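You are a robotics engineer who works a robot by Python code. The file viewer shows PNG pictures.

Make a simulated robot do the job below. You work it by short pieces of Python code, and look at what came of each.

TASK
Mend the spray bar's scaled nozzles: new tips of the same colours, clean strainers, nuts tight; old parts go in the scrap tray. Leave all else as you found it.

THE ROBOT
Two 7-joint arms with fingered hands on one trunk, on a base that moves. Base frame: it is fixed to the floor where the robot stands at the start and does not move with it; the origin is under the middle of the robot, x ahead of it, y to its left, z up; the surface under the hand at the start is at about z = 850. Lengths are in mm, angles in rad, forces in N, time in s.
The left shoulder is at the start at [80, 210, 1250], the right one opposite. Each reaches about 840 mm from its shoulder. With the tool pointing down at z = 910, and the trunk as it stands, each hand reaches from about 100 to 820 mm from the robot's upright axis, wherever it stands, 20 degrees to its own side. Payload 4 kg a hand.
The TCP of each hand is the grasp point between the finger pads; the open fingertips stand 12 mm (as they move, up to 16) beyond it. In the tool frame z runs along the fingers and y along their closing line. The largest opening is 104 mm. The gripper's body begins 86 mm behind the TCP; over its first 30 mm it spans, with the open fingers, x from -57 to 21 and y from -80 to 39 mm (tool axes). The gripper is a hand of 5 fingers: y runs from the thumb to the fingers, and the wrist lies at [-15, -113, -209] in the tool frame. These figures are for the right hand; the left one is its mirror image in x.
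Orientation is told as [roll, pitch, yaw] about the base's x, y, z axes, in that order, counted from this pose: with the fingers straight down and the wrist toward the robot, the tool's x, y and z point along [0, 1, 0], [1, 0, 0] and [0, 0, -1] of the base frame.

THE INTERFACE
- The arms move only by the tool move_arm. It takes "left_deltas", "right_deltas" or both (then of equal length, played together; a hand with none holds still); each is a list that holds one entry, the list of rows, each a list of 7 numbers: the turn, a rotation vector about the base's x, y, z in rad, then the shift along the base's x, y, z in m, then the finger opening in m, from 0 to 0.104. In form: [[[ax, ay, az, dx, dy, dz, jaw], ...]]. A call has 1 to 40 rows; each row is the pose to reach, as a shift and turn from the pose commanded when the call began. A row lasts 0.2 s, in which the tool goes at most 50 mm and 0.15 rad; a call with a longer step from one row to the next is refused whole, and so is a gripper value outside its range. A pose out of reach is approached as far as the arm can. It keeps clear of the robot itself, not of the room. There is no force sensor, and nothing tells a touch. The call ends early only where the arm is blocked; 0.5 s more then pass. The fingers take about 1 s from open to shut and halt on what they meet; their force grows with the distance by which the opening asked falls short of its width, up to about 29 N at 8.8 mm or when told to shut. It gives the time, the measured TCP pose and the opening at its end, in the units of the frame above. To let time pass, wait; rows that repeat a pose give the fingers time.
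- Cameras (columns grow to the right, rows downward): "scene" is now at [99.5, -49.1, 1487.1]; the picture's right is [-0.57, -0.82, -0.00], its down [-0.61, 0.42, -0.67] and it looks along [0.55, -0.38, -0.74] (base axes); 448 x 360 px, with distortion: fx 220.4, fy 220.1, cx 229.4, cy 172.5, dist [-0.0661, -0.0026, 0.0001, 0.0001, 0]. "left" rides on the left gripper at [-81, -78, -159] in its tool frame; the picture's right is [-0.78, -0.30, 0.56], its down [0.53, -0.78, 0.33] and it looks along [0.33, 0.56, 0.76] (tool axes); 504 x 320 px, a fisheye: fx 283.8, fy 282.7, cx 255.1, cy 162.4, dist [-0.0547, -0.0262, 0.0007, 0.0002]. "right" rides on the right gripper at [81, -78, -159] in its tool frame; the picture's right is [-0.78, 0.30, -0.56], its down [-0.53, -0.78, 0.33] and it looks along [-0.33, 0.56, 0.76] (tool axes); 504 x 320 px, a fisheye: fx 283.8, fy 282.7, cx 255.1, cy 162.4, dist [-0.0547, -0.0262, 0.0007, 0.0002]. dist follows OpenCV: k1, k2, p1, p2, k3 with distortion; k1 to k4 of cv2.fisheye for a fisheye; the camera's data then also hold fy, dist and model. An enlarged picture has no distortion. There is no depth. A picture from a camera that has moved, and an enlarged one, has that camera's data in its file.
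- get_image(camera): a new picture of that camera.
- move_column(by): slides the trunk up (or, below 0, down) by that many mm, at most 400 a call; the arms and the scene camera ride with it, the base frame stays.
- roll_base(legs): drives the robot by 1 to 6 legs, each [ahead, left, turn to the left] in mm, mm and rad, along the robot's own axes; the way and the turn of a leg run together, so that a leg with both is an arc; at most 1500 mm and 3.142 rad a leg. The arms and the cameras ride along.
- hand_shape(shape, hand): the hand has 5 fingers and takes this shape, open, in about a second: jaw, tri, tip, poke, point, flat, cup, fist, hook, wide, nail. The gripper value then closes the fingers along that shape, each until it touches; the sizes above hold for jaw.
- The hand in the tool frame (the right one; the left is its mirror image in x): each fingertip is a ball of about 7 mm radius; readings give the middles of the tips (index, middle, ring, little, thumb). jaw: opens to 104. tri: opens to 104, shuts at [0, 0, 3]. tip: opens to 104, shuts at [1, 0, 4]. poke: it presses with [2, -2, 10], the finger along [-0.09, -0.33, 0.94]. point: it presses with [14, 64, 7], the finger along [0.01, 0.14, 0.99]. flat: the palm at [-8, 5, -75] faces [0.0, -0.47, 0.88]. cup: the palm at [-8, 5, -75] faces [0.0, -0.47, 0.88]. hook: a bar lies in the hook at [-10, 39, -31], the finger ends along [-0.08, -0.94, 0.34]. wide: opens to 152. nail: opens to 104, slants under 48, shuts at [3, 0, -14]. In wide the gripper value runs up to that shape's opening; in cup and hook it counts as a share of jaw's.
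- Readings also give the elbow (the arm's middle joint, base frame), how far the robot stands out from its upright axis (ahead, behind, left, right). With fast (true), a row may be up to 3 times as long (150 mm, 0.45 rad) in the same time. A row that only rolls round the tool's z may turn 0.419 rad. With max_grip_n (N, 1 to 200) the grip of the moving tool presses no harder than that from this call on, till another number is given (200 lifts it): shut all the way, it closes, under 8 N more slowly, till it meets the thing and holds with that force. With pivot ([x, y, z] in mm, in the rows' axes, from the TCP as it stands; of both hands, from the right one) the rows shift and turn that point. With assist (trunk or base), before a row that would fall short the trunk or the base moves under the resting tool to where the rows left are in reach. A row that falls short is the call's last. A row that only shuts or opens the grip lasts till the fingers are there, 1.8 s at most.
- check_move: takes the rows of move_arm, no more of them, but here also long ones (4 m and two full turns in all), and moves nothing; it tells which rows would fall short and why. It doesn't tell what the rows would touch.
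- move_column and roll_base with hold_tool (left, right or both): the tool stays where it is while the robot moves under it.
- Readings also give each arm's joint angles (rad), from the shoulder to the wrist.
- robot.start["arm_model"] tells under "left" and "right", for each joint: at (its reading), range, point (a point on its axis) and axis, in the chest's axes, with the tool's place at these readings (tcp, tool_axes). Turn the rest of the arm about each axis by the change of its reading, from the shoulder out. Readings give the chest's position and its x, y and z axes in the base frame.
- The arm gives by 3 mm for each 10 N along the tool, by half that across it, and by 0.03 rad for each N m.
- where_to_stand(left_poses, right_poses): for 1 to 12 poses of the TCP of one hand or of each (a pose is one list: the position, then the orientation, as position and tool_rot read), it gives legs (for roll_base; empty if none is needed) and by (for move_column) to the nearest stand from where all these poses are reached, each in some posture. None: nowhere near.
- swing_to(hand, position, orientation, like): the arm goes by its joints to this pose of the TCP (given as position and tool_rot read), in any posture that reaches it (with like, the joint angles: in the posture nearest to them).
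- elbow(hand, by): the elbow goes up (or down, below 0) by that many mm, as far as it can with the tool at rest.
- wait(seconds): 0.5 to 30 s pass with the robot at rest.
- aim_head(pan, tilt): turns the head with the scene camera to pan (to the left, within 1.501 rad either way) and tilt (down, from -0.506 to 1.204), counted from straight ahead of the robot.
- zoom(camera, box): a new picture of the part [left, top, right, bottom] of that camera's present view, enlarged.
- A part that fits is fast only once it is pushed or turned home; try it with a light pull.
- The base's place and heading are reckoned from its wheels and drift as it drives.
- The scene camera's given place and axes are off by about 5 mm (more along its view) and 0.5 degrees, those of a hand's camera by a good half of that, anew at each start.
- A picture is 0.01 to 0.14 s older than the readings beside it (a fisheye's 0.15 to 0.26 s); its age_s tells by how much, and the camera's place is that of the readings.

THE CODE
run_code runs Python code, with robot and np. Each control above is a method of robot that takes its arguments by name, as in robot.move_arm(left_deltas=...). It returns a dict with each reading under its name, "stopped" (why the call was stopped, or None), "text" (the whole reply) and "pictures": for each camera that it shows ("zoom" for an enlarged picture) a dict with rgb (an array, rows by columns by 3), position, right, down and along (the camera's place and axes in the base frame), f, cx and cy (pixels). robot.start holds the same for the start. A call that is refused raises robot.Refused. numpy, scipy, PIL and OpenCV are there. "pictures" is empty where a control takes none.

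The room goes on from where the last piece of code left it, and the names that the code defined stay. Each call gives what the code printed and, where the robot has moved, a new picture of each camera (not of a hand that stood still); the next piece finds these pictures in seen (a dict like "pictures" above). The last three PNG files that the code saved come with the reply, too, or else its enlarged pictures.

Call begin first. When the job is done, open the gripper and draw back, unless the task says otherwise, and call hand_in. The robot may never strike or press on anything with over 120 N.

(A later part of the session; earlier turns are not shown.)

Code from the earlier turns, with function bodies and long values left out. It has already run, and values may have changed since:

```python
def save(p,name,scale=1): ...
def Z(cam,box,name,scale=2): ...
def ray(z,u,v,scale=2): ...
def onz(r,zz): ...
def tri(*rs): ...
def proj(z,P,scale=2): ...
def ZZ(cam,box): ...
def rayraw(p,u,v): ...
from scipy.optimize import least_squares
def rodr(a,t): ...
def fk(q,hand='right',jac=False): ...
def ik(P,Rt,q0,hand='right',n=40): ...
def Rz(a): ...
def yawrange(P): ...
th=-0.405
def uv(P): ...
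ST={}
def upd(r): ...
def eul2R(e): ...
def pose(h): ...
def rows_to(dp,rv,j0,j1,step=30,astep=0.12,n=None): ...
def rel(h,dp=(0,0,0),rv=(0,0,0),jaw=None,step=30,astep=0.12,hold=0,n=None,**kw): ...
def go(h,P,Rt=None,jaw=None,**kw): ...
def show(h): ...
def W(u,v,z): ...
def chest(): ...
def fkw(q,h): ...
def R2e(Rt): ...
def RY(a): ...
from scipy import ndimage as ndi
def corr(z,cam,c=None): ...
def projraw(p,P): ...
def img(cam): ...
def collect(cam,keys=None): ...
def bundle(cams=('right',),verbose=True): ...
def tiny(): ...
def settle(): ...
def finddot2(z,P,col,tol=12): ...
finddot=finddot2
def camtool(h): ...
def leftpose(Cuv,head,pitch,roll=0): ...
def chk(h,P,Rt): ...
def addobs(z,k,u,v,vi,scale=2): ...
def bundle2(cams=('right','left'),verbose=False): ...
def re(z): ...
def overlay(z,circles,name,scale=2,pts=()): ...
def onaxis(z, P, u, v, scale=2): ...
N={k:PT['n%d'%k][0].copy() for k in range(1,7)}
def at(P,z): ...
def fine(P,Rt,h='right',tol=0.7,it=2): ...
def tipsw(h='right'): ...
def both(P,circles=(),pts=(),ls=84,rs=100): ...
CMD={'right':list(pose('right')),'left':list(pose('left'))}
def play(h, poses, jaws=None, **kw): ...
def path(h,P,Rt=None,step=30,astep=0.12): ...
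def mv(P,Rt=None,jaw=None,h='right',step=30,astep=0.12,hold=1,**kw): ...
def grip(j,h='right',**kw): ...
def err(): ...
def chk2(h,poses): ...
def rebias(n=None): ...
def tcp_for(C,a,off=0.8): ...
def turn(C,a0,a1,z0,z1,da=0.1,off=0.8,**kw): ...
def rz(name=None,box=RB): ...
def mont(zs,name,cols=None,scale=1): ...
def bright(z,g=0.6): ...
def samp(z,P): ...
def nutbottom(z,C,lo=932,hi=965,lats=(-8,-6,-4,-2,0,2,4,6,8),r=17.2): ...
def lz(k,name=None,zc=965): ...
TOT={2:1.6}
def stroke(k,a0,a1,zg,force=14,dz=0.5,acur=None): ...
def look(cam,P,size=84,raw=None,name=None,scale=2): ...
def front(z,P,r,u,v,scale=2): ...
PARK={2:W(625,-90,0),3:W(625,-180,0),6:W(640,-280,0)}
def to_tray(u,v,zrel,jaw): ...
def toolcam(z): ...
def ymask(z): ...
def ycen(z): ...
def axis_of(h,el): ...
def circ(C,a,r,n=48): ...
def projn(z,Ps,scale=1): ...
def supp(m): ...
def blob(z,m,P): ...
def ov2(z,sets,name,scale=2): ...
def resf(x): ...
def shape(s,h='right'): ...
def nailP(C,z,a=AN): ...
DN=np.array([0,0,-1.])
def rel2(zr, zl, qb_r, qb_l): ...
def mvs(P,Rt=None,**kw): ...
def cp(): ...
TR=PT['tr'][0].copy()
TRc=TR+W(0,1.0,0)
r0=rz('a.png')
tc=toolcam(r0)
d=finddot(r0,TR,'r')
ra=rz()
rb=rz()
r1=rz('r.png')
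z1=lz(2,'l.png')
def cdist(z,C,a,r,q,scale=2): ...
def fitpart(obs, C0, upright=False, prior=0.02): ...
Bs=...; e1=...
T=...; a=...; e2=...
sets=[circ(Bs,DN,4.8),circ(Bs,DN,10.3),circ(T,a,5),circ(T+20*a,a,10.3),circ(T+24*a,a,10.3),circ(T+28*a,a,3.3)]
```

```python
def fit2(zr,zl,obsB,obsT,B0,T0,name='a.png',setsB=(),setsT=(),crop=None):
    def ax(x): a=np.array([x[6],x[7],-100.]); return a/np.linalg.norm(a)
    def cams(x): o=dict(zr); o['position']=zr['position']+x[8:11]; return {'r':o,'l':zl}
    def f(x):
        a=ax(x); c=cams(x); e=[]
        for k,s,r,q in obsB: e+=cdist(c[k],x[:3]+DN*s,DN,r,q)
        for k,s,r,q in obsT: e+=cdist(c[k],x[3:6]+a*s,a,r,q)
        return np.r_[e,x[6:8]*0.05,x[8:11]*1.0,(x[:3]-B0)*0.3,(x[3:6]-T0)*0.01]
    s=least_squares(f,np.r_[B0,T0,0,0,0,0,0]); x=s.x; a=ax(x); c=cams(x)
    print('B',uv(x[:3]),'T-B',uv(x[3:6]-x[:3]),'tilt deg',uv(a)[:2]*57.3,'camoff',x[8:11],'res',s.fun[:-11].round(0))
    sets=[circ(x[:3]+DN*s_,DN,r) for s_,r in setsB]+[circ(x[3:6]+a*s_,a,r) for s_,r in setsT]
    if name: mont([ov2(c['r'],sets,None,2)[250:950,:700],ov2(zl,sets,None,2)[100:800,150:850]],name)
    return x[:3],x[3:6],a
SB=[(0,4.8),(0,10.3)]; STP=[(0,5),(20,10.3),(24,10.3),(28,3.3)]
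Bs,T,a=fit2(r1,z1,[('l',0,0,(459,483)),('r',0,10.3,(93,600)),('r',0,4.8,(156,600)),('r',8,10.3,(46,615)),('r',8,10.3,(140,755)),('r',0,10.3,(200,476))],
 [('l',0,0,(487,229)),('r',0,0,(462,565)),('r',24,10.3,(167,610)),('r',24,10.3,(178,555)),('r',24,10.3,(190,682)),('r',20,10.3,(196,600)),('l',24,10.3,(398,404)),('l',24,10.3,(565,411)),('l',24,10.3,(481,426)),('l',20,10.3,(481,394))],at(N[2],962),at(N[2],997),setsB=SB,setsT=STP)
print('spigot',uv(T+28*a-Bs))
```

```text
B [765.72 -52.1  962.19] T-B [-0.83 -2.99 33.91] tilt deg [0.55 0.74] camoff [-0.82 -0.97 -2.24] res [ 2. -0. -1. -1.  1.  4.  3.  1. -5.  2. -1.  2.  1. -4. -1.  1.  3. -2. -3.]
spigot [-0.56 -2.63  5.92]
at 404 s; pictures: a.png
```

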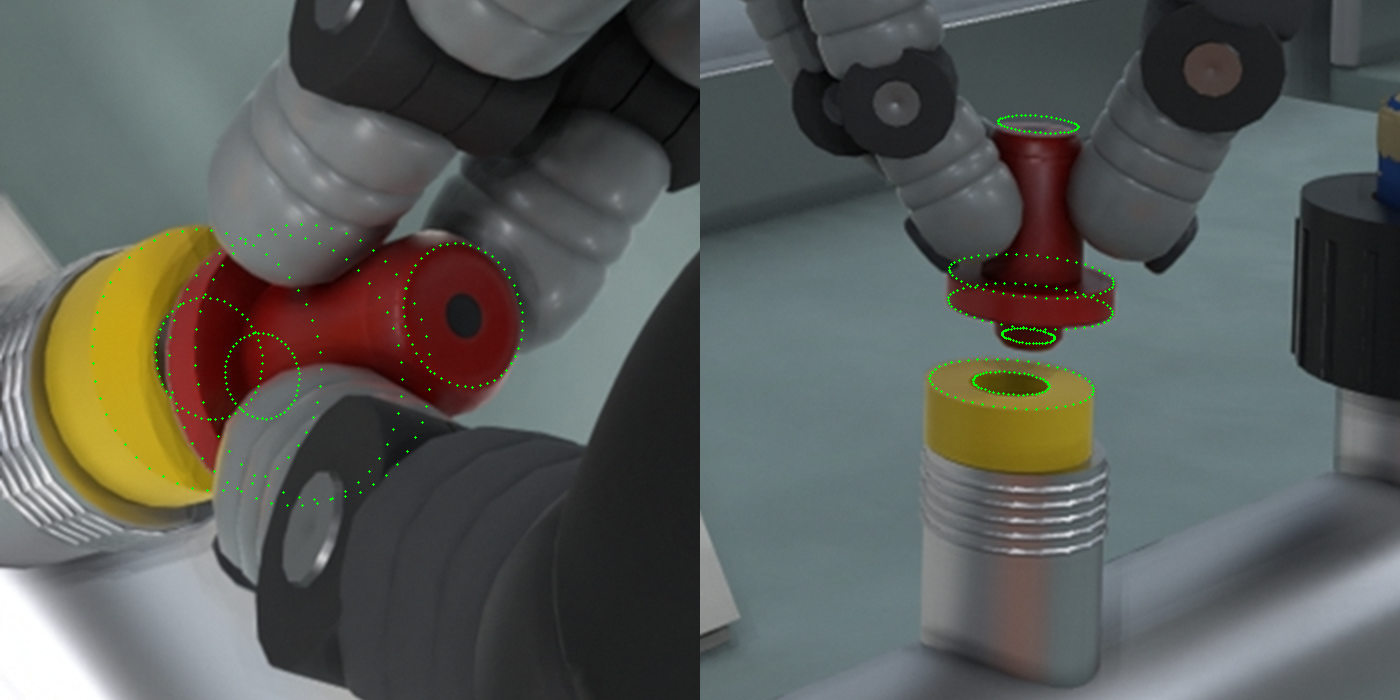

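```python
mvs(cp()+W(0.6,2.6,-3.5)); r1=rz(); z1=lz(2); print(err())
mont([r1['rgb'][125:450,:325],z1['rgb'][75:400,75:400]],'a.png',scale=2)
```

```text
('err uv', [-0.4, -1.2, 0.8], [4.0, -1.0, -1.0])
at 405 s; pictures: scene, right, a.png
```

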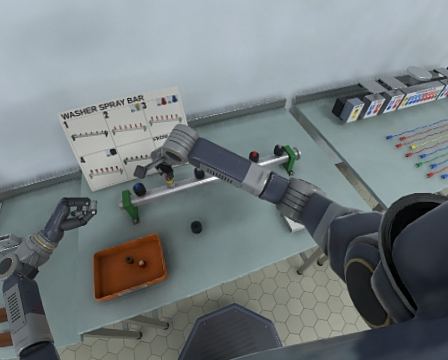

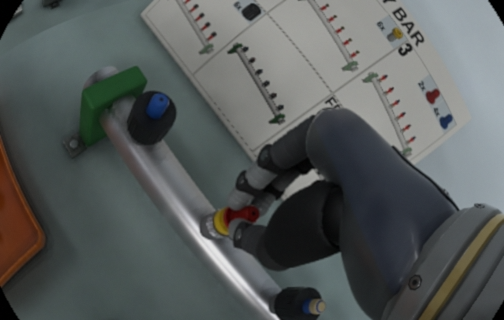

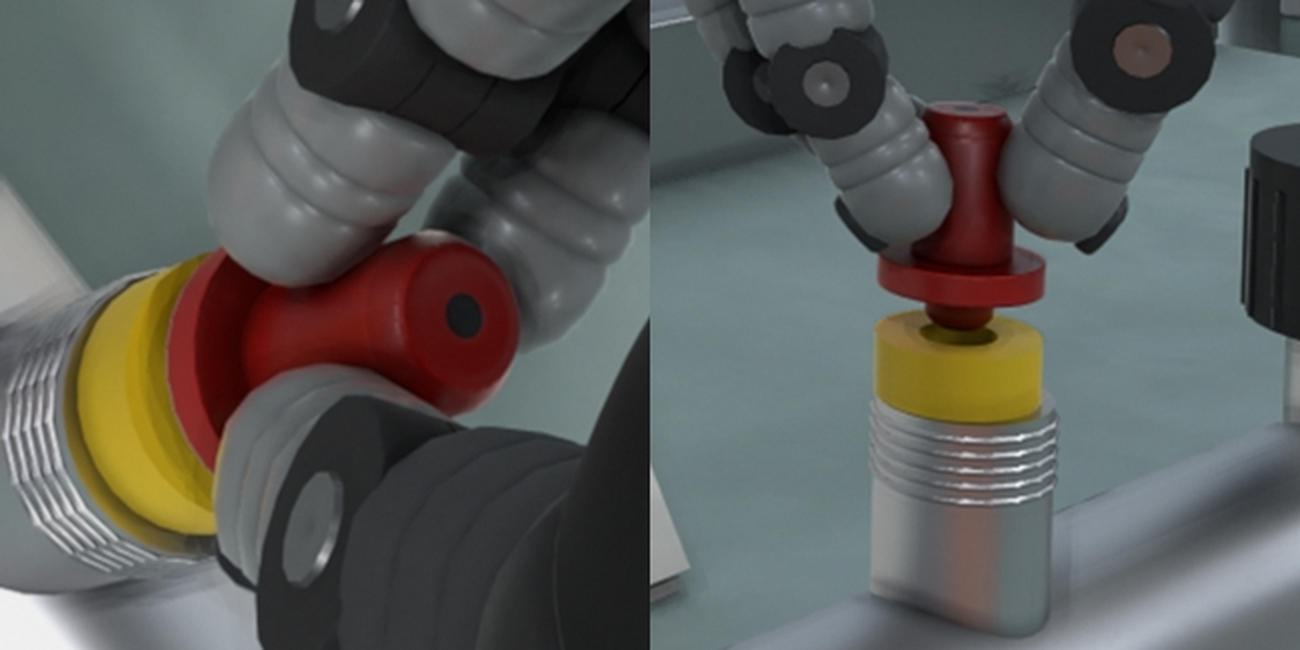

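```python
mvs(cp()+W(0,0.2,-6.8),step=2); r1=rz(); z1=lz(2); print(err())
mont([r1['rgb'][125:450,:325],z1['rgb'][75:400,75:400]],'a.png',scale=2)
```

```text
('err uv', [-0.8, -1.2, 1.3], [4.0, -1.0, -1.0])
at 407 s; pictures: scene, right, a.png
```

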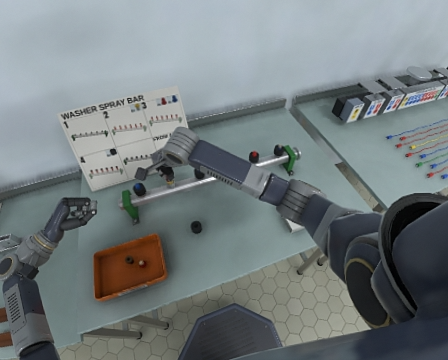

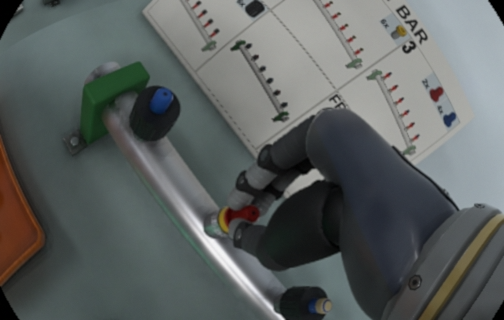

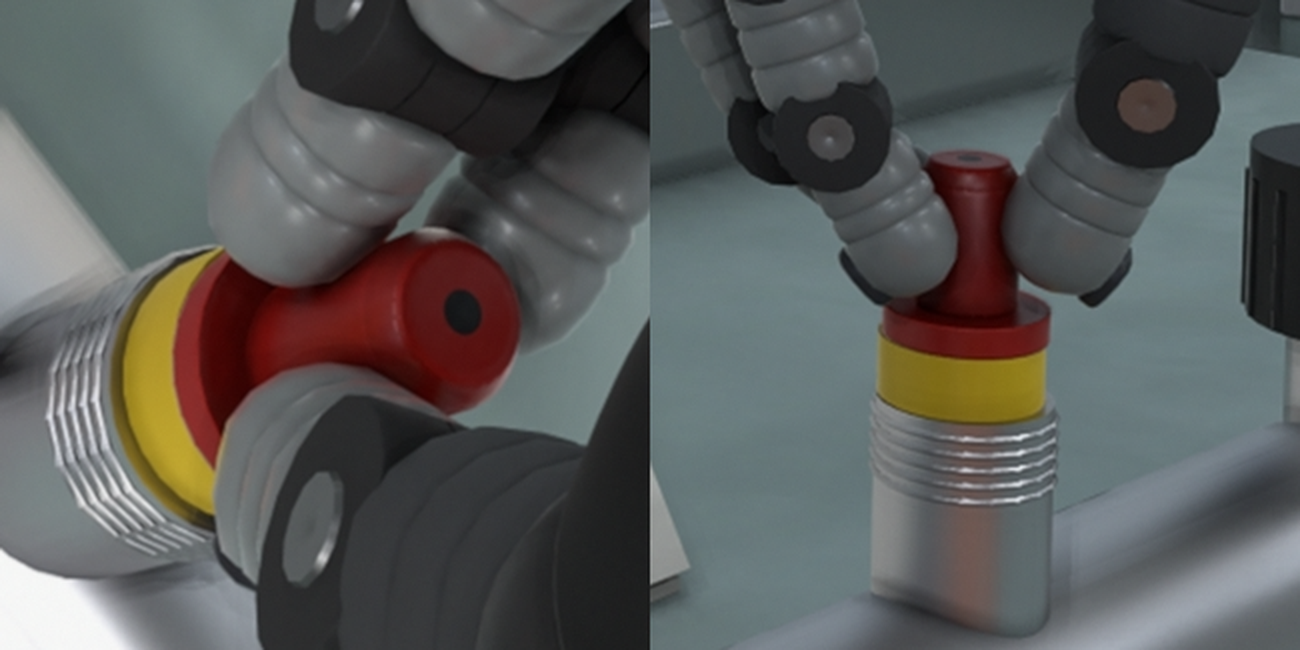

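```python
grip(26); settle(); mvs(cp()+[0,0,30],step=8); z0=lz(2,'b.png')
mv(at(cp(),1025)); mv(at(PARK[2],1025),RY(0.4),jaw=52); mv(at(PARK[2],900),step=30); mvs(at(PARK[2],868.5),step=10); print(err()); r0=rz('a.png')
```

```text
('err uv', [-0.0, -0.1, 1.0], [4.0, -1.0, -1.0])
at 416 s; pictures: scene, right, b.png, a.png
```

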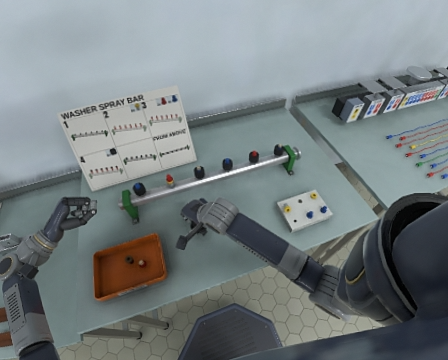

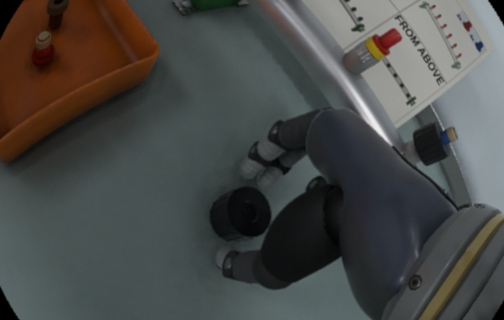

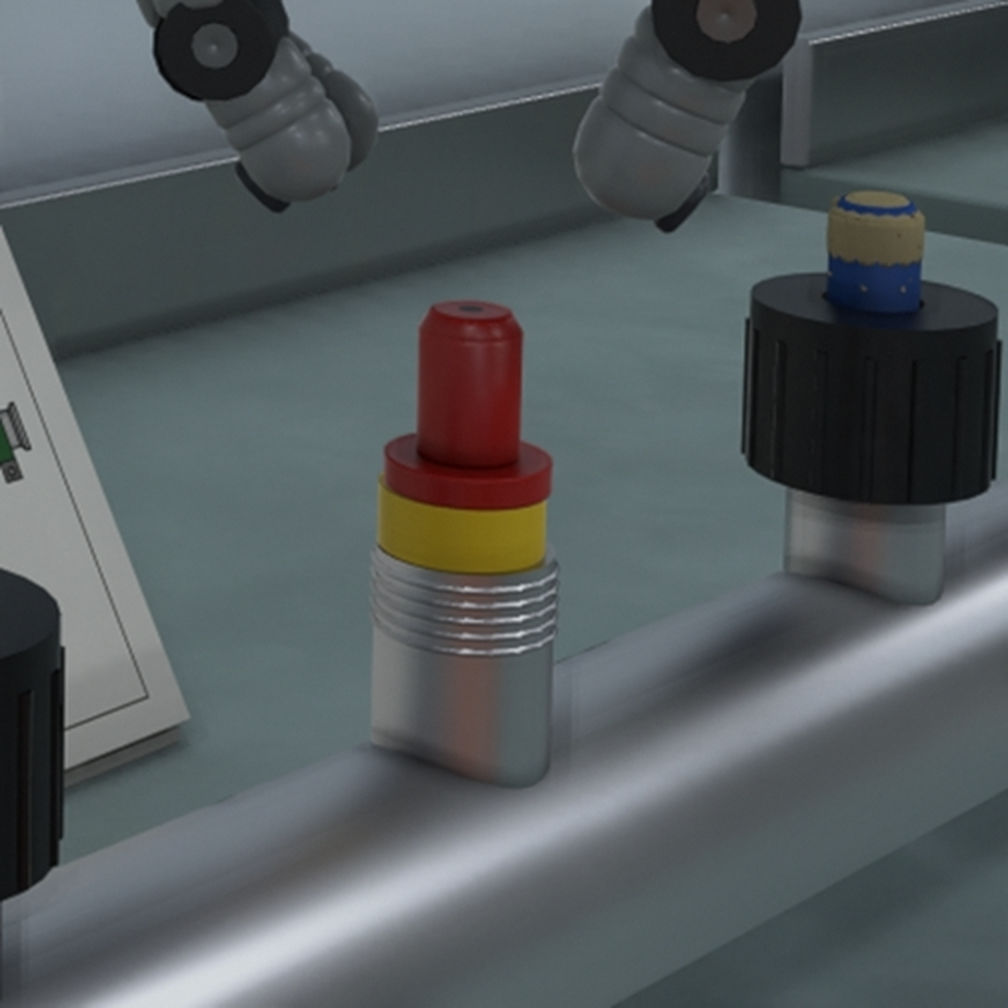

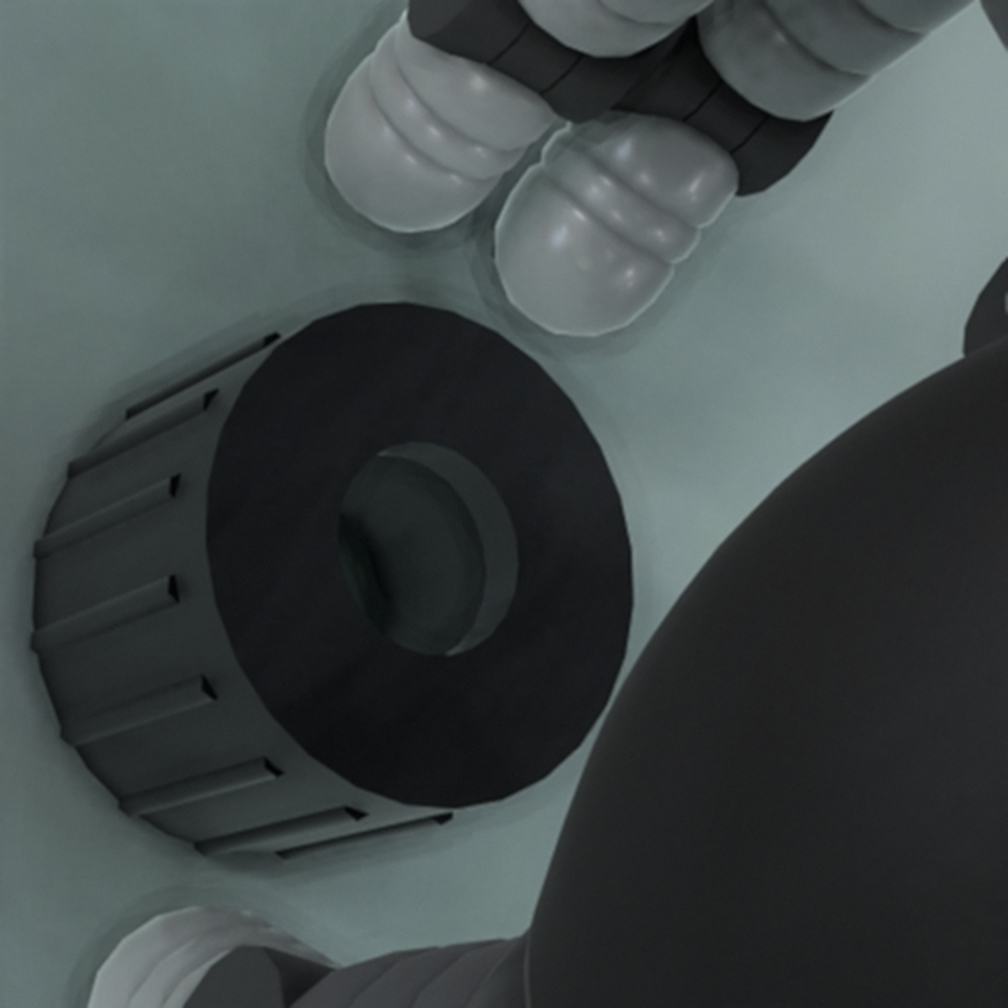

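```python
tc=toolcam(r0); q=onz(ray(tc,429,549),-6); print(q,'held before',onz(ray(tc,477,517),-8))
d=np.array([q[0]-0.2,q[1]-1.5,0]); mv(cp()+RY(0.4)@d+[0,0,-1]); grip(0,max_grip_n=5); settle(); print(ST['right_opening'],ST['right_fingertips']); ra=rz()
mvs(cp()+[0,0,15],step=6); rb=rz()
mv(at(cp(),1030),step=30); mv(at(N[2],1030),step=30); mvs(at(N[2],1012),step=8); print(ST['right_opening'],err())
RB2=[195,165,295,265]
r1=rz('r.png',RB2); z1=lz(2,'l.png',980); mont([bright(z) for z in (ra,rb)],'a.png')
```

```text
[ 1.67 -0.1  -6.  ] held before [ 0.01  2.9  -8.  ]
27.1 [[7.4, 19.6, 4.5], [-9.8, 20.0, 4.7], [-25.0, -6.1, -63.9], [-35.8, -6.4, -66.9], [0.3, -24.0, 3.0]]
25.7 ('err uv', [0.4, -0.8, -0.4], [4.0, -1.0, -1.0])
at 425 s; pictures: scene, right, r.png, l.png, a.png
```

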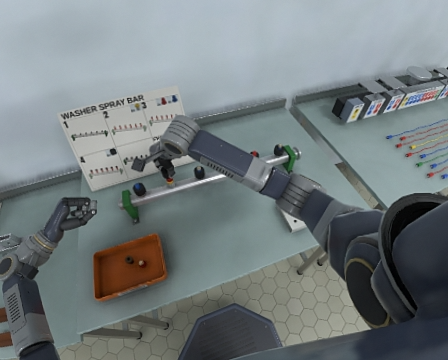

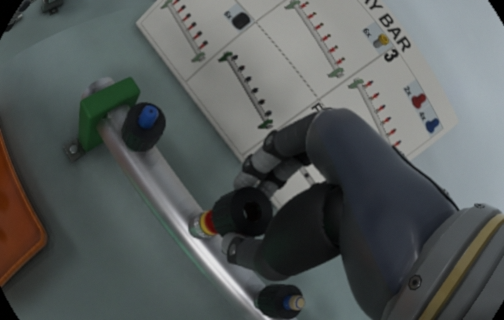

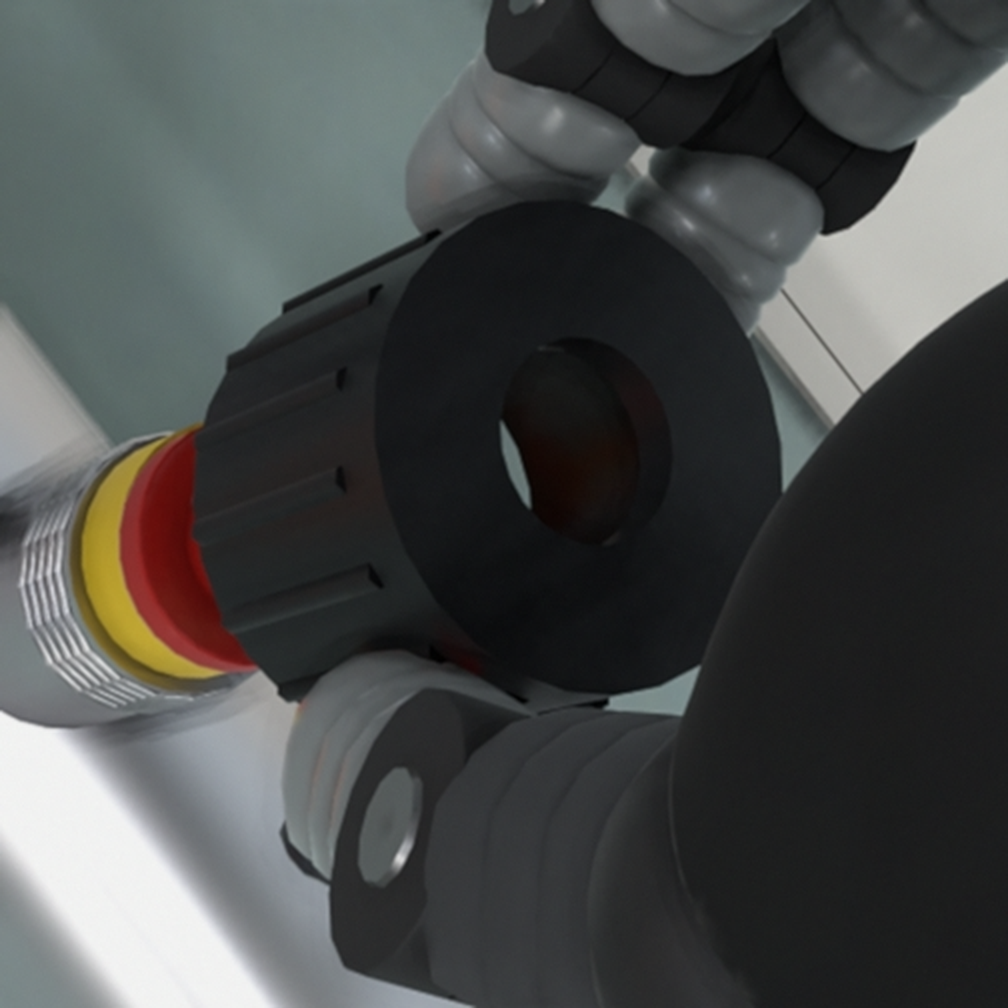

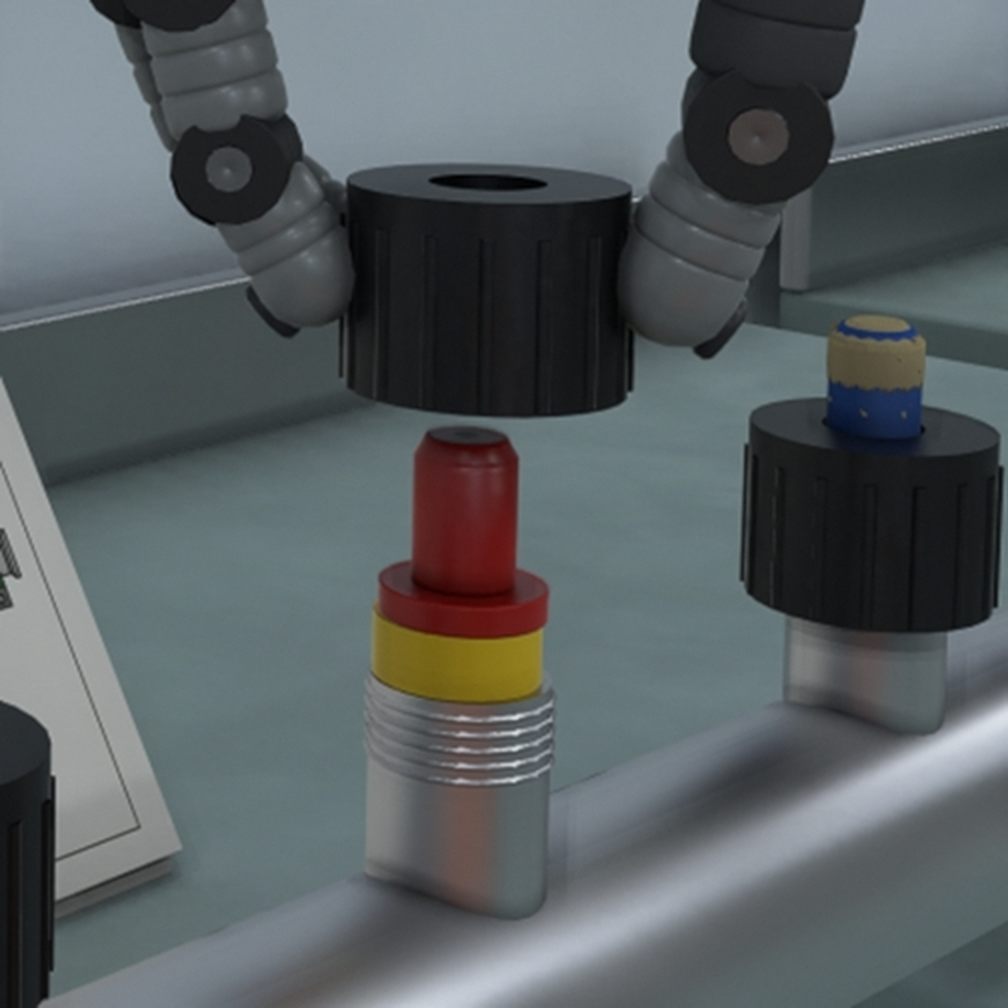

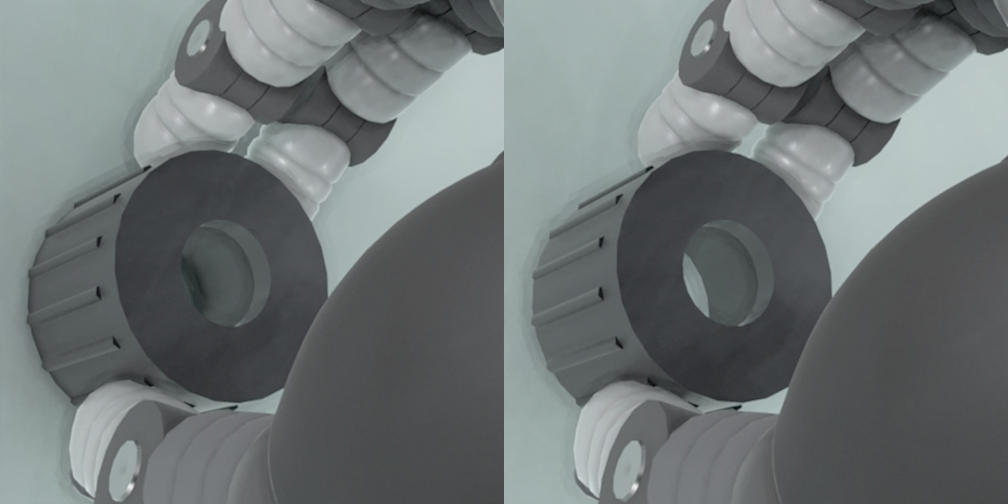

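```python
SBT=[(0,5),(20,10.3),(24,10.3)]; SN=[(0,7.2),(0,17.2),(26.5,17.2)]
Bs,T,a=fit2(r1,z1,[('l',0,0,(467,435)),('r',20,10.3,(139,545)),('r',24,10.3,(121,545)),('r',24,10.3,(225,670)),('r',24,10.3,(190,430)),('l',24,10.3,(378,610)),('l',24,10.3,(548,618)),('l',24,10.3,(465,636))],
 [('l',0,0,(488,182)),('r',0,0,(585,441)),('r',0,17.2,(375,420)),('r',0,17.2,(550,200)),('r',0,17.2,(781,470)),('r',0,17.2,(600,693)),('r',26.5,17.2,(195,490)),('r',26.5,17.2,(260,668)),('r',26.5,17.2,(215,395)),('l',0,17.2,(346,180)),('l',0,17.2,(632,188)),('l',26.5,17.2,(490,414)),('l',26.5,17.2,(350,388)),('l',26.5,17.2,(626,400))],N[2],at(N[2],1020),setsB=SBT,setsT=SN)
print('bottom',uv(T+26.5*a-Bs))
```

```text
B [765.72 -53.47 985.49] T-B [-1.35 -0.88 32.44] tilt deg [-0.92  0.2 ] camoff [-0.52 -0.93 -2.14] res [ 1. -4.  1. -2.  2.  3.  2.  3. -3.  0. -2.  3. -1. -0.  2.  1.  1. -1. -1. -0.  4.  1. -4. -1.  1.]
bottom [-1.78 -0.79  5.94]
at 425 s; pictures: a.png
```

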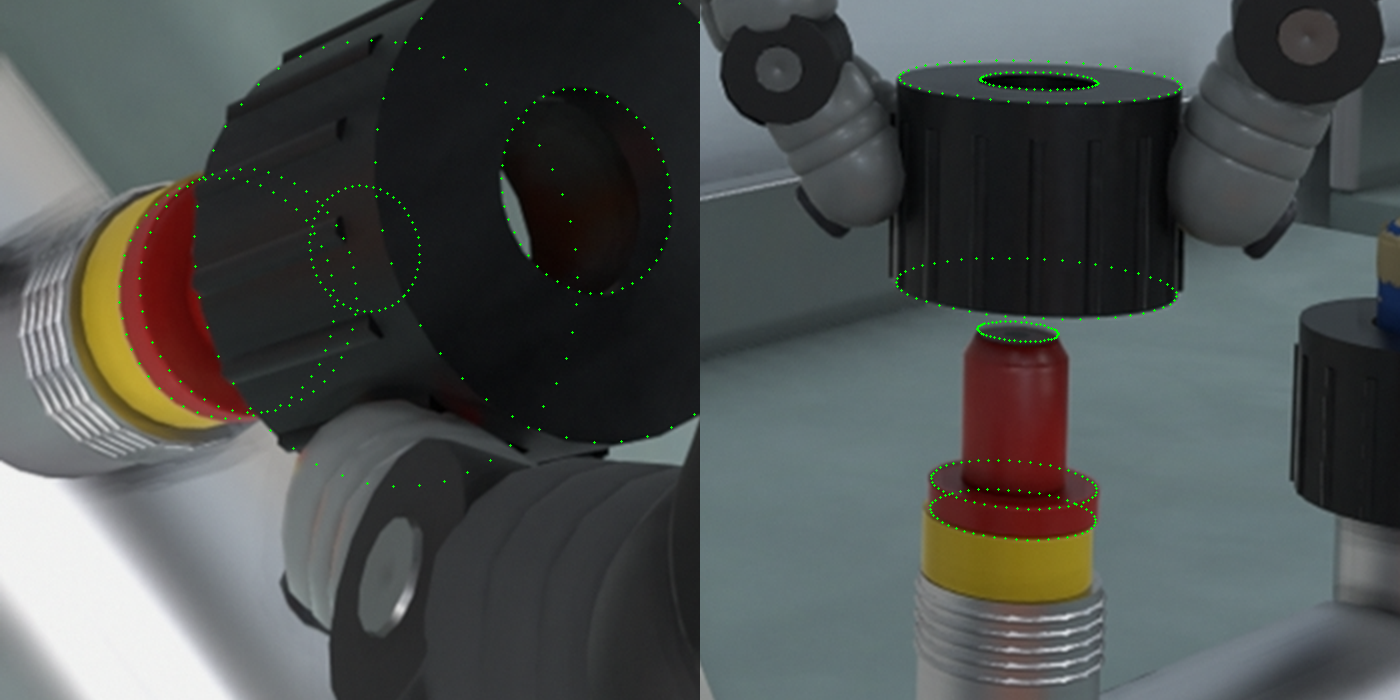

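```python
mv(cp()+W(1.6,1.0,0)); zs=[];rs=[]
for dz in (-21,-9,-6):
    mvs(cp()+[0,0,dz],step=3); zs.append(lz(2)); rs.append(rz()); print(err(),nutbottom(zs[-1],N[2],940,980))
mont([bright(z) for z in rs+zs],'a.png')
```

```text
('err uv', [-0.9, -0.6, -1.7], [3.0, 1.0, -1.0]) (964.7, 0.18)
('err uv', [-0.9, -1.1, -0.4], [3.0, 1.0, -1.0]) (961.35, 0.12)
('err uv', [-1.0, -0.2, 0.2], [3.0, 1.0, -1.0]) (955.4, 0.43)
at 431 s; pictures: scene, right, a.png
```

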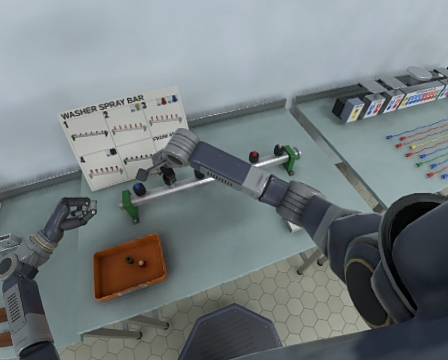

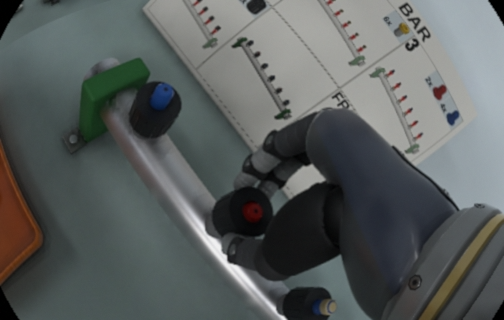

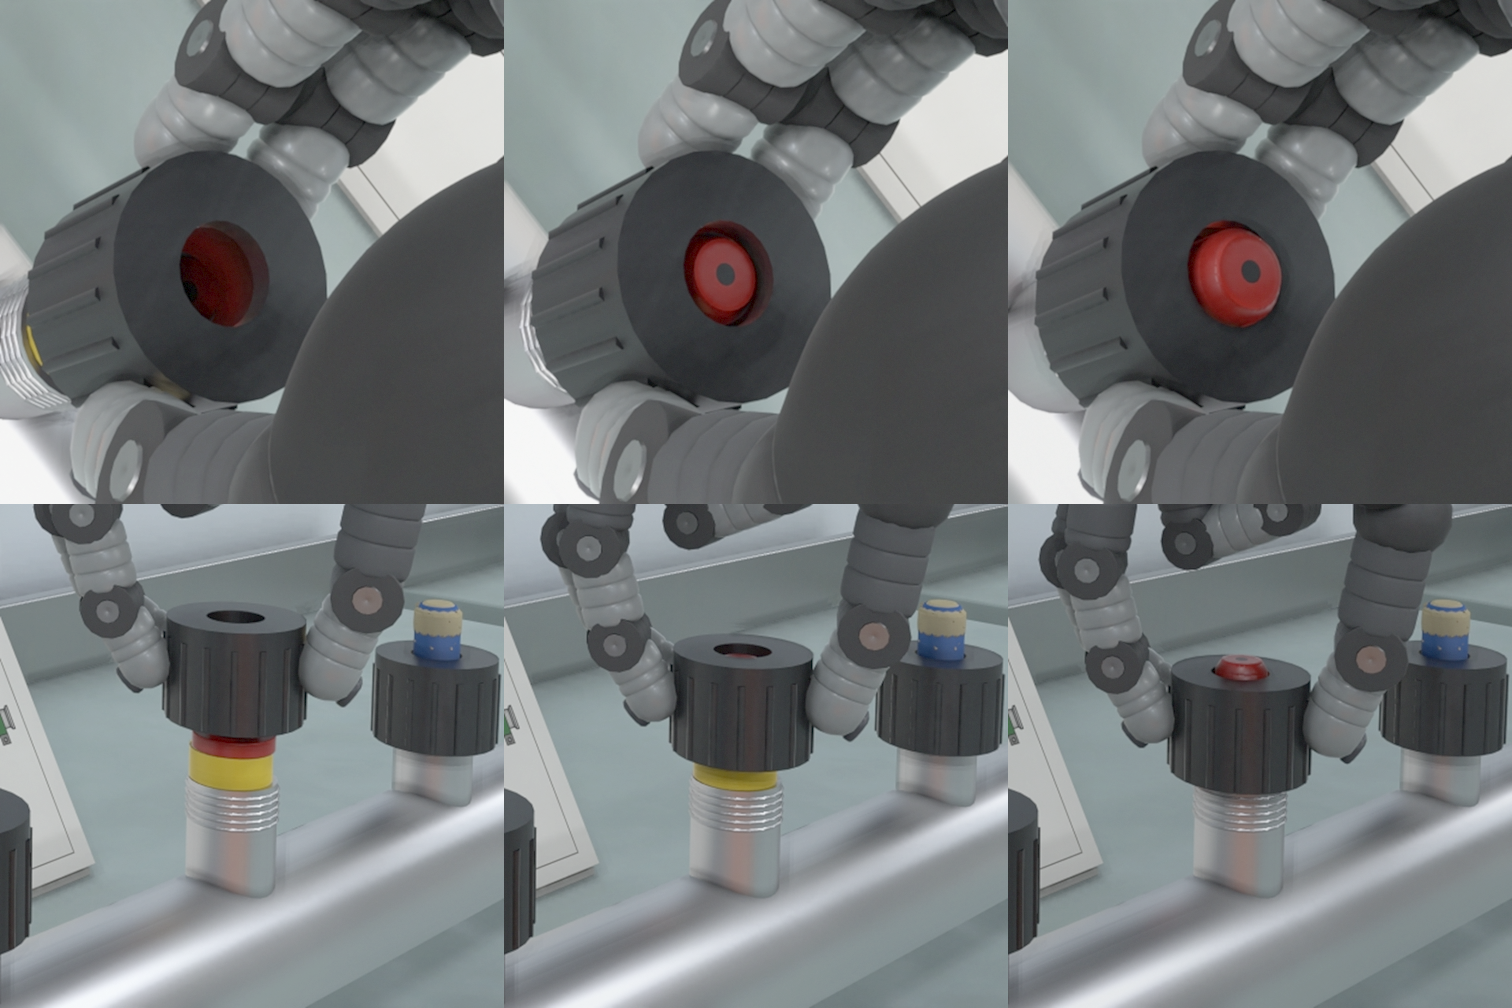

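```python
mvs(cp()+[0,0,-6.5],step=2); z1=lz(2); print(err(),nutbottom(z1,N[2]))
Cn=cp()+RY(0.4)@np.array([0,-0.5,0]); zc=cp()[2]; print(uv(Cn-N[2]),zc)
turn(Cn,0.4,-0.3,zc,zc-1.0,off=-0.5); settle(); z2=lz(2); r2=rz(); print(err(),nutbottom(z2,N[2],lats=(-8,-6,-4,-2)))
mont([bright(z) for z in (z1,z2,r2)],'a.png')
```

```text
('err uv', [0.3, -0.8, 1.1], [3.0, 1.0, -1.0]) (949.65, 0.2)
[  1.14   0.81 -17.27] 969.5
('err uv', [0.0, -0.3, 0.3], [-0.0, -4.0, 1.0]) (948.45, 0.48)
at 435 s; pictures: scene, right, a.png
```

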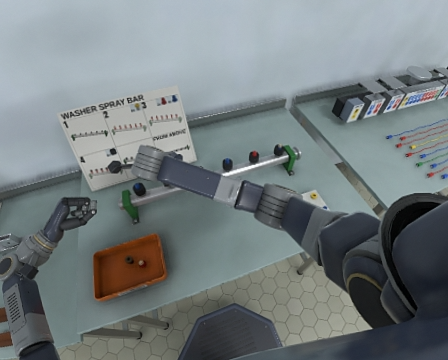

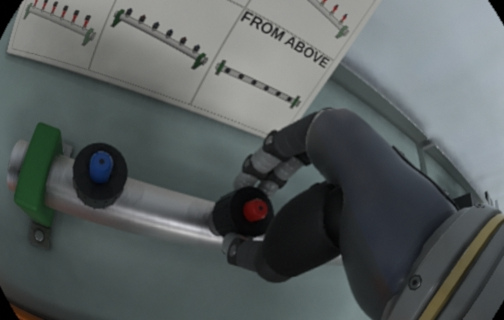

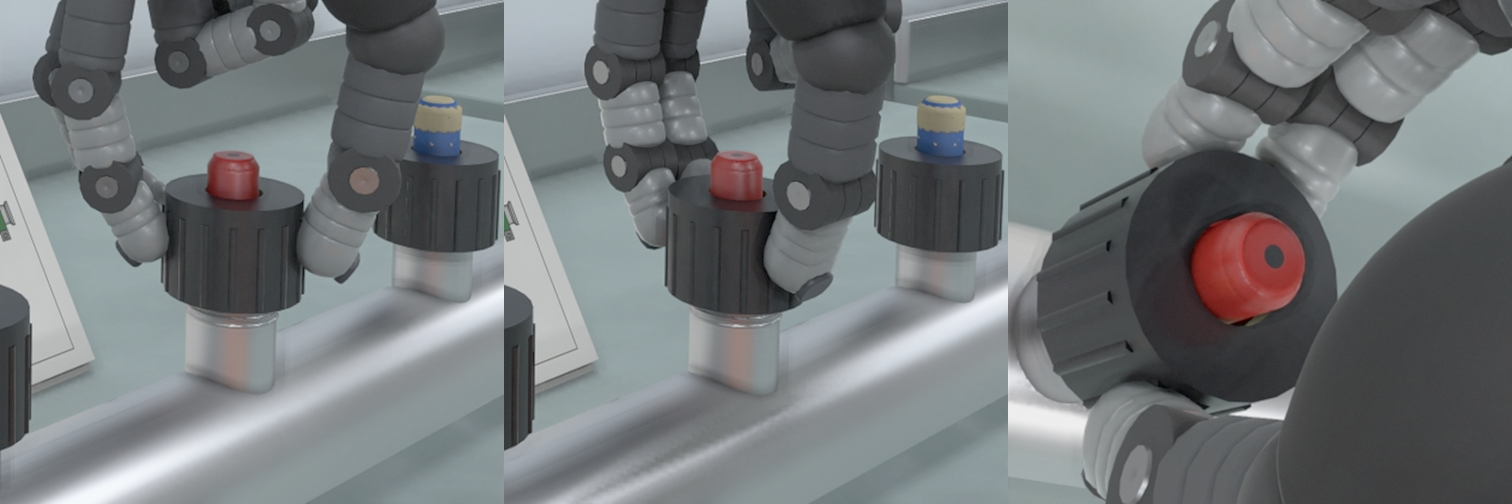

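```python
NC={2:N[2]+W(0.5,0.2,0)}
def stroke(k,a0,a1,zg,force=12,dz=0.6,off=0.3):
    grip(48)
    ac=R2e(CMD['right'][1])[2]-th
    turn(NC[k],ac,a0,CMD['right'][0][2],zg,da=0.15,off=off)
    grip(0,max_grip_n=force); o=ST['right_opening']
    turn(NC[k],a0,a1,zg,zg+dz,da=0.12,off=off); TOT[k]=TOT.get(k,0)+a1-a0
    settle(); return o
TOT[2]=-0.7; zs=[]
LL=(-10,-8,-6,-4,-2)
for i in range(3):
    o=stroke(2,1.2,-0.6,967.5-0.6*i,dz=-0.8); z=lz(2); b0=nutbottom(z,N[2],lats=LL); zs.append(bright(z)); print(round(TOT[2],2),o,b0,err())
    if i==0:
        P=cp(); mvs(P+[0,0,2.5]); print('pull',nutbottom(lz(2),N[2],lats=LL)); mv(P)
mont(zs,'a.png')
```

```text
-2.5 29.2 (948.4, 0.27) ('err uv', [-0.9, -0.4, 1.8], [1.0, -3.0, -1.0])
pull (948.35, 0.3)
-4.3 29.0 (948.25, 0.07) ('err uv', [0.2, -0.4, 0.2], [-8.0, -2.0, -4.0])
-6.1 27.3 (947.8, 0.11) ('err uv', [0.4, 0.2, 1.3], [-2.0, -2.0, -1.0])
at 467 s; pictures: scene, right, a.png
```

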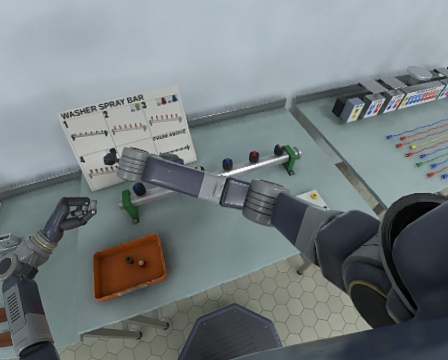

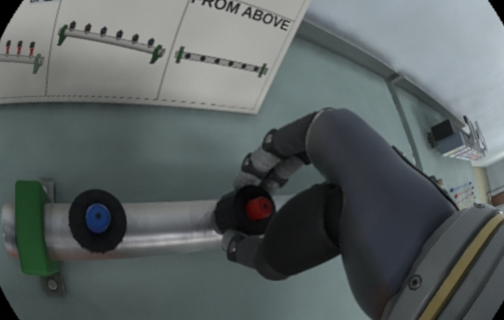

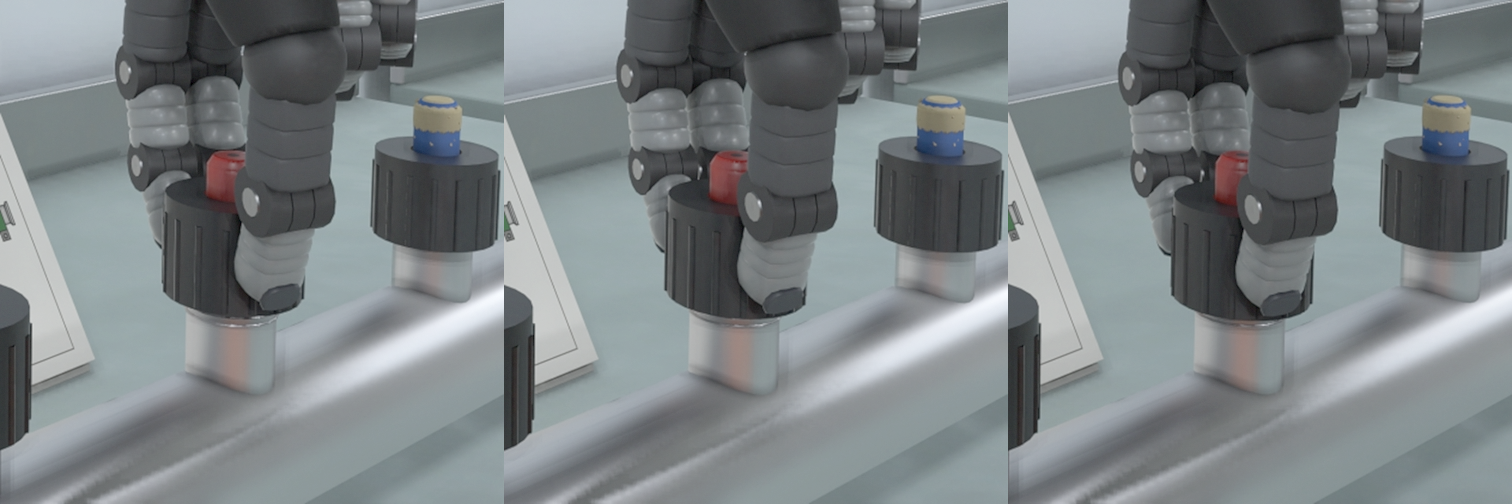

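```python
zs=[]
for i in range(6):
    o=stroke(2,1.2,-0.6,965.5-0.6*i,dz=-0.6); z=lz(2); b0=nutbottom(z,N[2],lats=LL); zs.append(bright(z)); print(round(TOT[2],2),o,b0,err(),ST['right_fingertips'][4])
mont(zs,'a.png')
```

```text
-7.9 28.8 (946.65, 0.34) ('err uv', [0.9, -0.6, 1.2], [-1.0, -7.0, -3.0]) [1.3, -22.3, 3.2]
-9.7 28.6 (946.5, 0.08) ('err uv', [0.7, -0.4, 0.7], [-5.0, -2.0, -4.0]) [0.0, -21.8, 2.3]
-11.5 28.1 (946.1, 0.0) ('err uv', [1.0, -2.4, 1.3], [-2.0, -8.0, -5.0]) [0.1, -22.1, 2.1]
-13.3 29.1 (945.8, 0.1) ('err uv', [0.1, -0.1, 1.1], [-2.0, -8.0, -6.0]) [0.9, -22.4, 2.1]
-15.1 27.3 (945.05, 0.09) ('err uv', [-1.2, -0.5, 2.7], [-3.0, -6.0, -6.0]) [0.1, -23.0, 2.7]
-16.9 28.5 (944.3, 0.04) ('err uv', [-0.4, 0.3, 1.3], [-3.0, -3.0, -1.0]) [1.2, -21.8, 3.1]
at 528 s; pictures: scene, right, a.png
```

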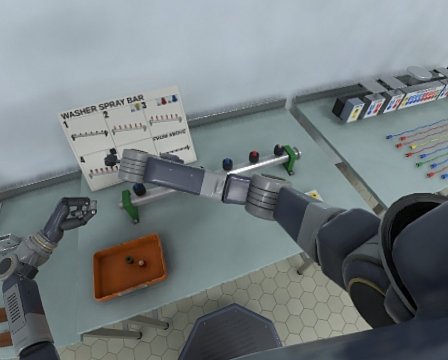

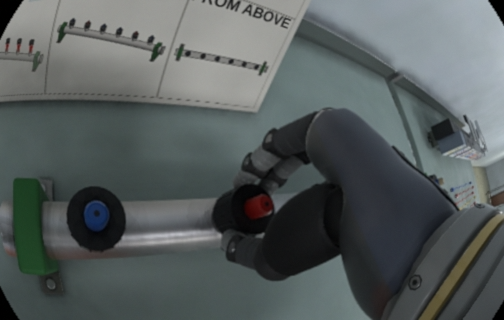

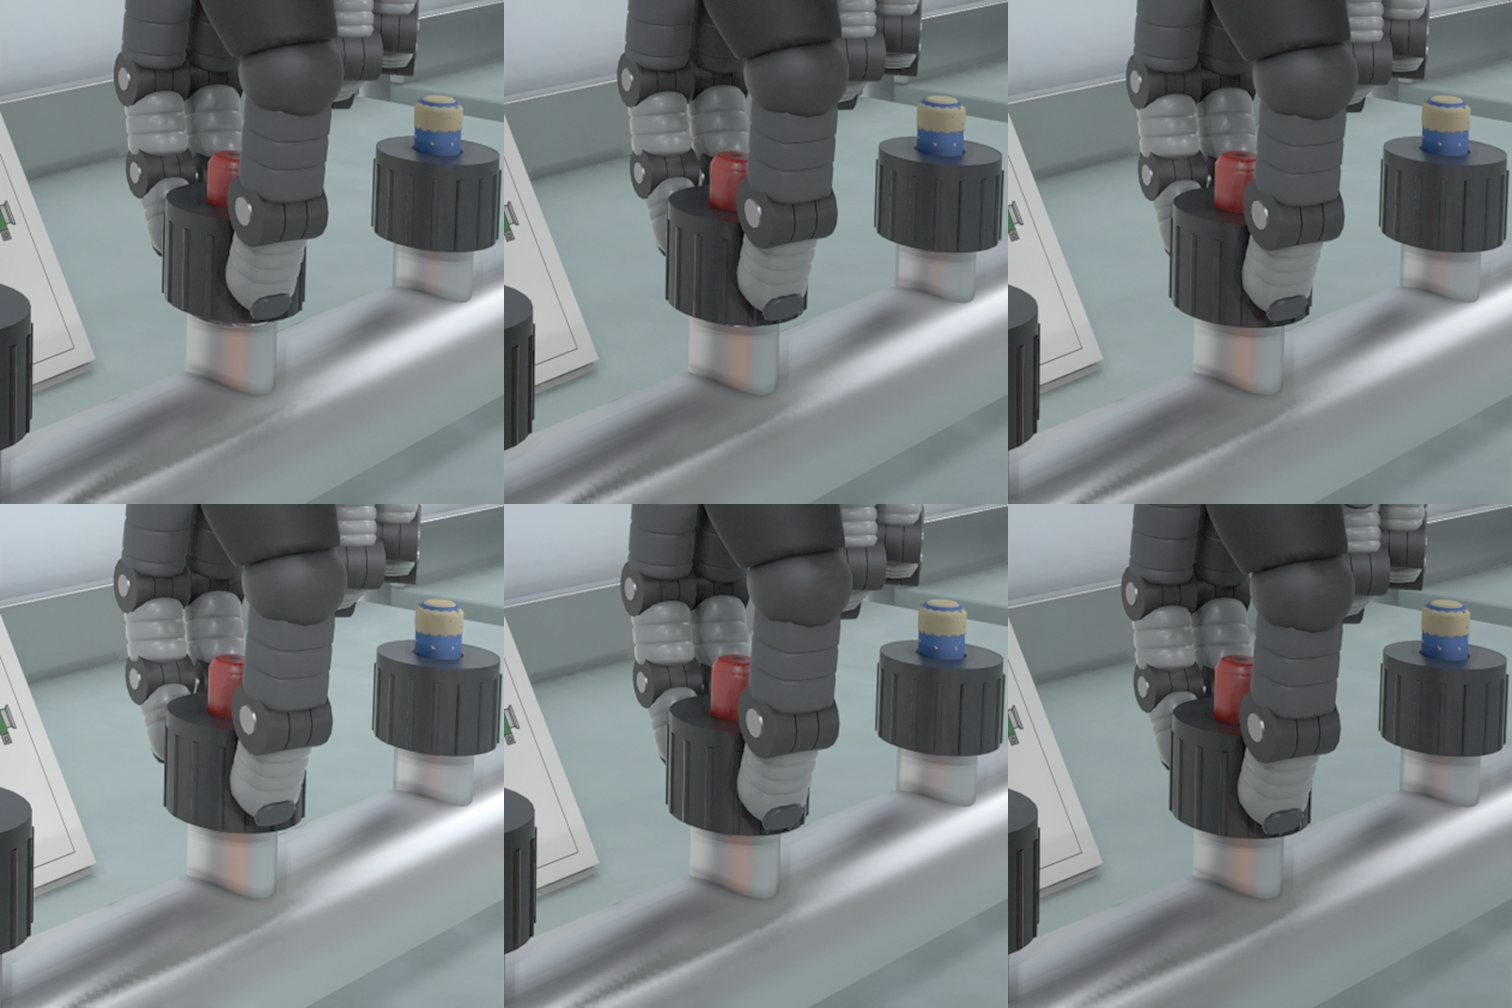

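```python
def ribphase(z,C,zb,nr=16):
    n=z['position']-C; p0=np.arctan2(n[1],n[0]); ph=p0+np.linspace(-1.0,1.0,200)
    G=[]
    for h in np.linspace(zb+3,zb+19,9):
        G.append(samp(z,[at(C,h)+17.5*np.array([np.cos(p),np.sin(p),0]) for p in ph]).mean(1))
    G=np.array(G); ok=ndi.minimum_filter1d((G<42).astype(float),25,axis=1)
    H=(ndi.gaussian_filter1d(G,1.5,axis=1)-ndi.gaussian_filter1d(G,10,axis=1))*ok
    c=(H*np.exp(-1j*nr*(ph-p0))).sum(); return round(float(-np.angle(c)/nr),3), round(float(abs(c)/max(ok.sum(),1)),2)
def ribrel(z):
    # rib phase relative to the hand, from the hand camera
    tc=toolcam(z); ph=np.radians(np.linspace(-75,15,200)); G=[]
    for h in np.linspace(0,13,8): G.append(samp(tc,[np.array([0,1.5,h])+17.5*np.array([np.cos(p),np.sin(p),0]) for p in ph]).mean(1))
    G=np.array(G); ok=ndi.minimum_filter1d((G<60).astype(float),15,axis=1)
    H=(ndi.gaussian_filter1d(G,1.5,axis=1)-ndi.gaussian_filter1d(G,14,axis=1))*ok
    c=(H*np.exp(-16j*ph)).sum(); return round(float(-np.angle(c)/16),3), round(float(abs(c)/max(ok.sum(),1)),2)
def tighten(k,a0,a1,zg,da=0.15,force=200,zb=943.7):
    grip(48); ac=R2e(CMD['right'][1])[2]-th
    turn(NC[k],ac,a0,cp()[2],zg,da=0.15,off=0.3); grip(0,max_grip_n=force); settle()
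    zs=[]; a=a0; prev=None
    while True:
        z=lz(k); r=rz(); zs.append(bright(r)); ph=ribphase(z,N[k],zb)
        d=None if prev is None else round((ph[0]-prev+np.pi/16)%(np.pi/8)-np.pi/16,3); prev=ph[0]
        print(round(a,2),'left',ph,'step',d,'hand',ribrel(r),nutbottom(z,N[k],lats=(-4,-2,0,2,4))[0],'thumb',ST['right_fingertips'][4][0],'idx',ST['right_fingertips'][0][0],err()[2])
        if a<=a1+1e-6: break
        turn(NC[k],a,a-da,zg,zg,da=0.08,off=0.3); a-=da; settle()
    return zs
zs=tighten(2,1.2,-0.3,962)
mont(zs[::2],'a.png')
```

```text
1.2 left (-0.068, 0.65) step None hand (-0.174, 1.37) 944.5 thumb -0.1 idx 10.0 [2.0, -2.0, -2.0]
1.05 left (0.154, 0.49) step -0.171 hand (-0.195, 1.15) 944.25 thumb -0.1 idx 10.0 [3.0, -1.0, 2.0]
0.9 left (0.043, 0.33) step -0.111 hand (-0.193, 1.23) 944.45 thumb -0.1 idx 10.0 [4.0, -0.0, 4.0]
0.75 left (-0.071, 0.36) step -0.114 hand (0.189, 1.16) 944.35 thumb 1.0 idx 10.0 [7.0, -2.0, -2.0]
0.6 left (0.122, 0.21) step 0.193 hand (-0.114, 1.58) 944.2 thumb 2.0 idx 10.0 [4.0, -1.0, -1.0]
0.45 left (-0.01, 0.21) step -0.132 hand (-0.153, 1.28) 944.3 thumb 0.7 idx 10.0 [4.0, -6.0, -1.0]
0.3 left (-0.141, 0.23) step -0.131 hand (-0.155, 1.34) 944.25 thumb 0.7 idx 10.0 [5.0, -7.0, 0.0]
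0.15 left (0.143, 0.33) step -0.109 hand (-0.172, 1.32) 944.3 thumb 0.7 idx 10.0 [5.0, -6.0, 7.0]
-0.0 left (-0.008, 0.58) step -0.151 hand (-0.17, 1.33) 944.2 thumb 0.7 idx 10.0 [4.0, -11.0, 5.0]
-0.15 left (-0.15, 0.31) step -0.142 hand (-0.19, 1.18) 944.1 thumb -0.6 idx 10.0 [-1.0, -4.0, 2.0]
-0.3 left (0.113, 0.43) step -0.13 hand (0.142, 1.14) 944.2 thumb -0.3 idx 10.4 [-1.0, -7.0, 9.0]
at 548 s; pictures: scene, right, a.png
```

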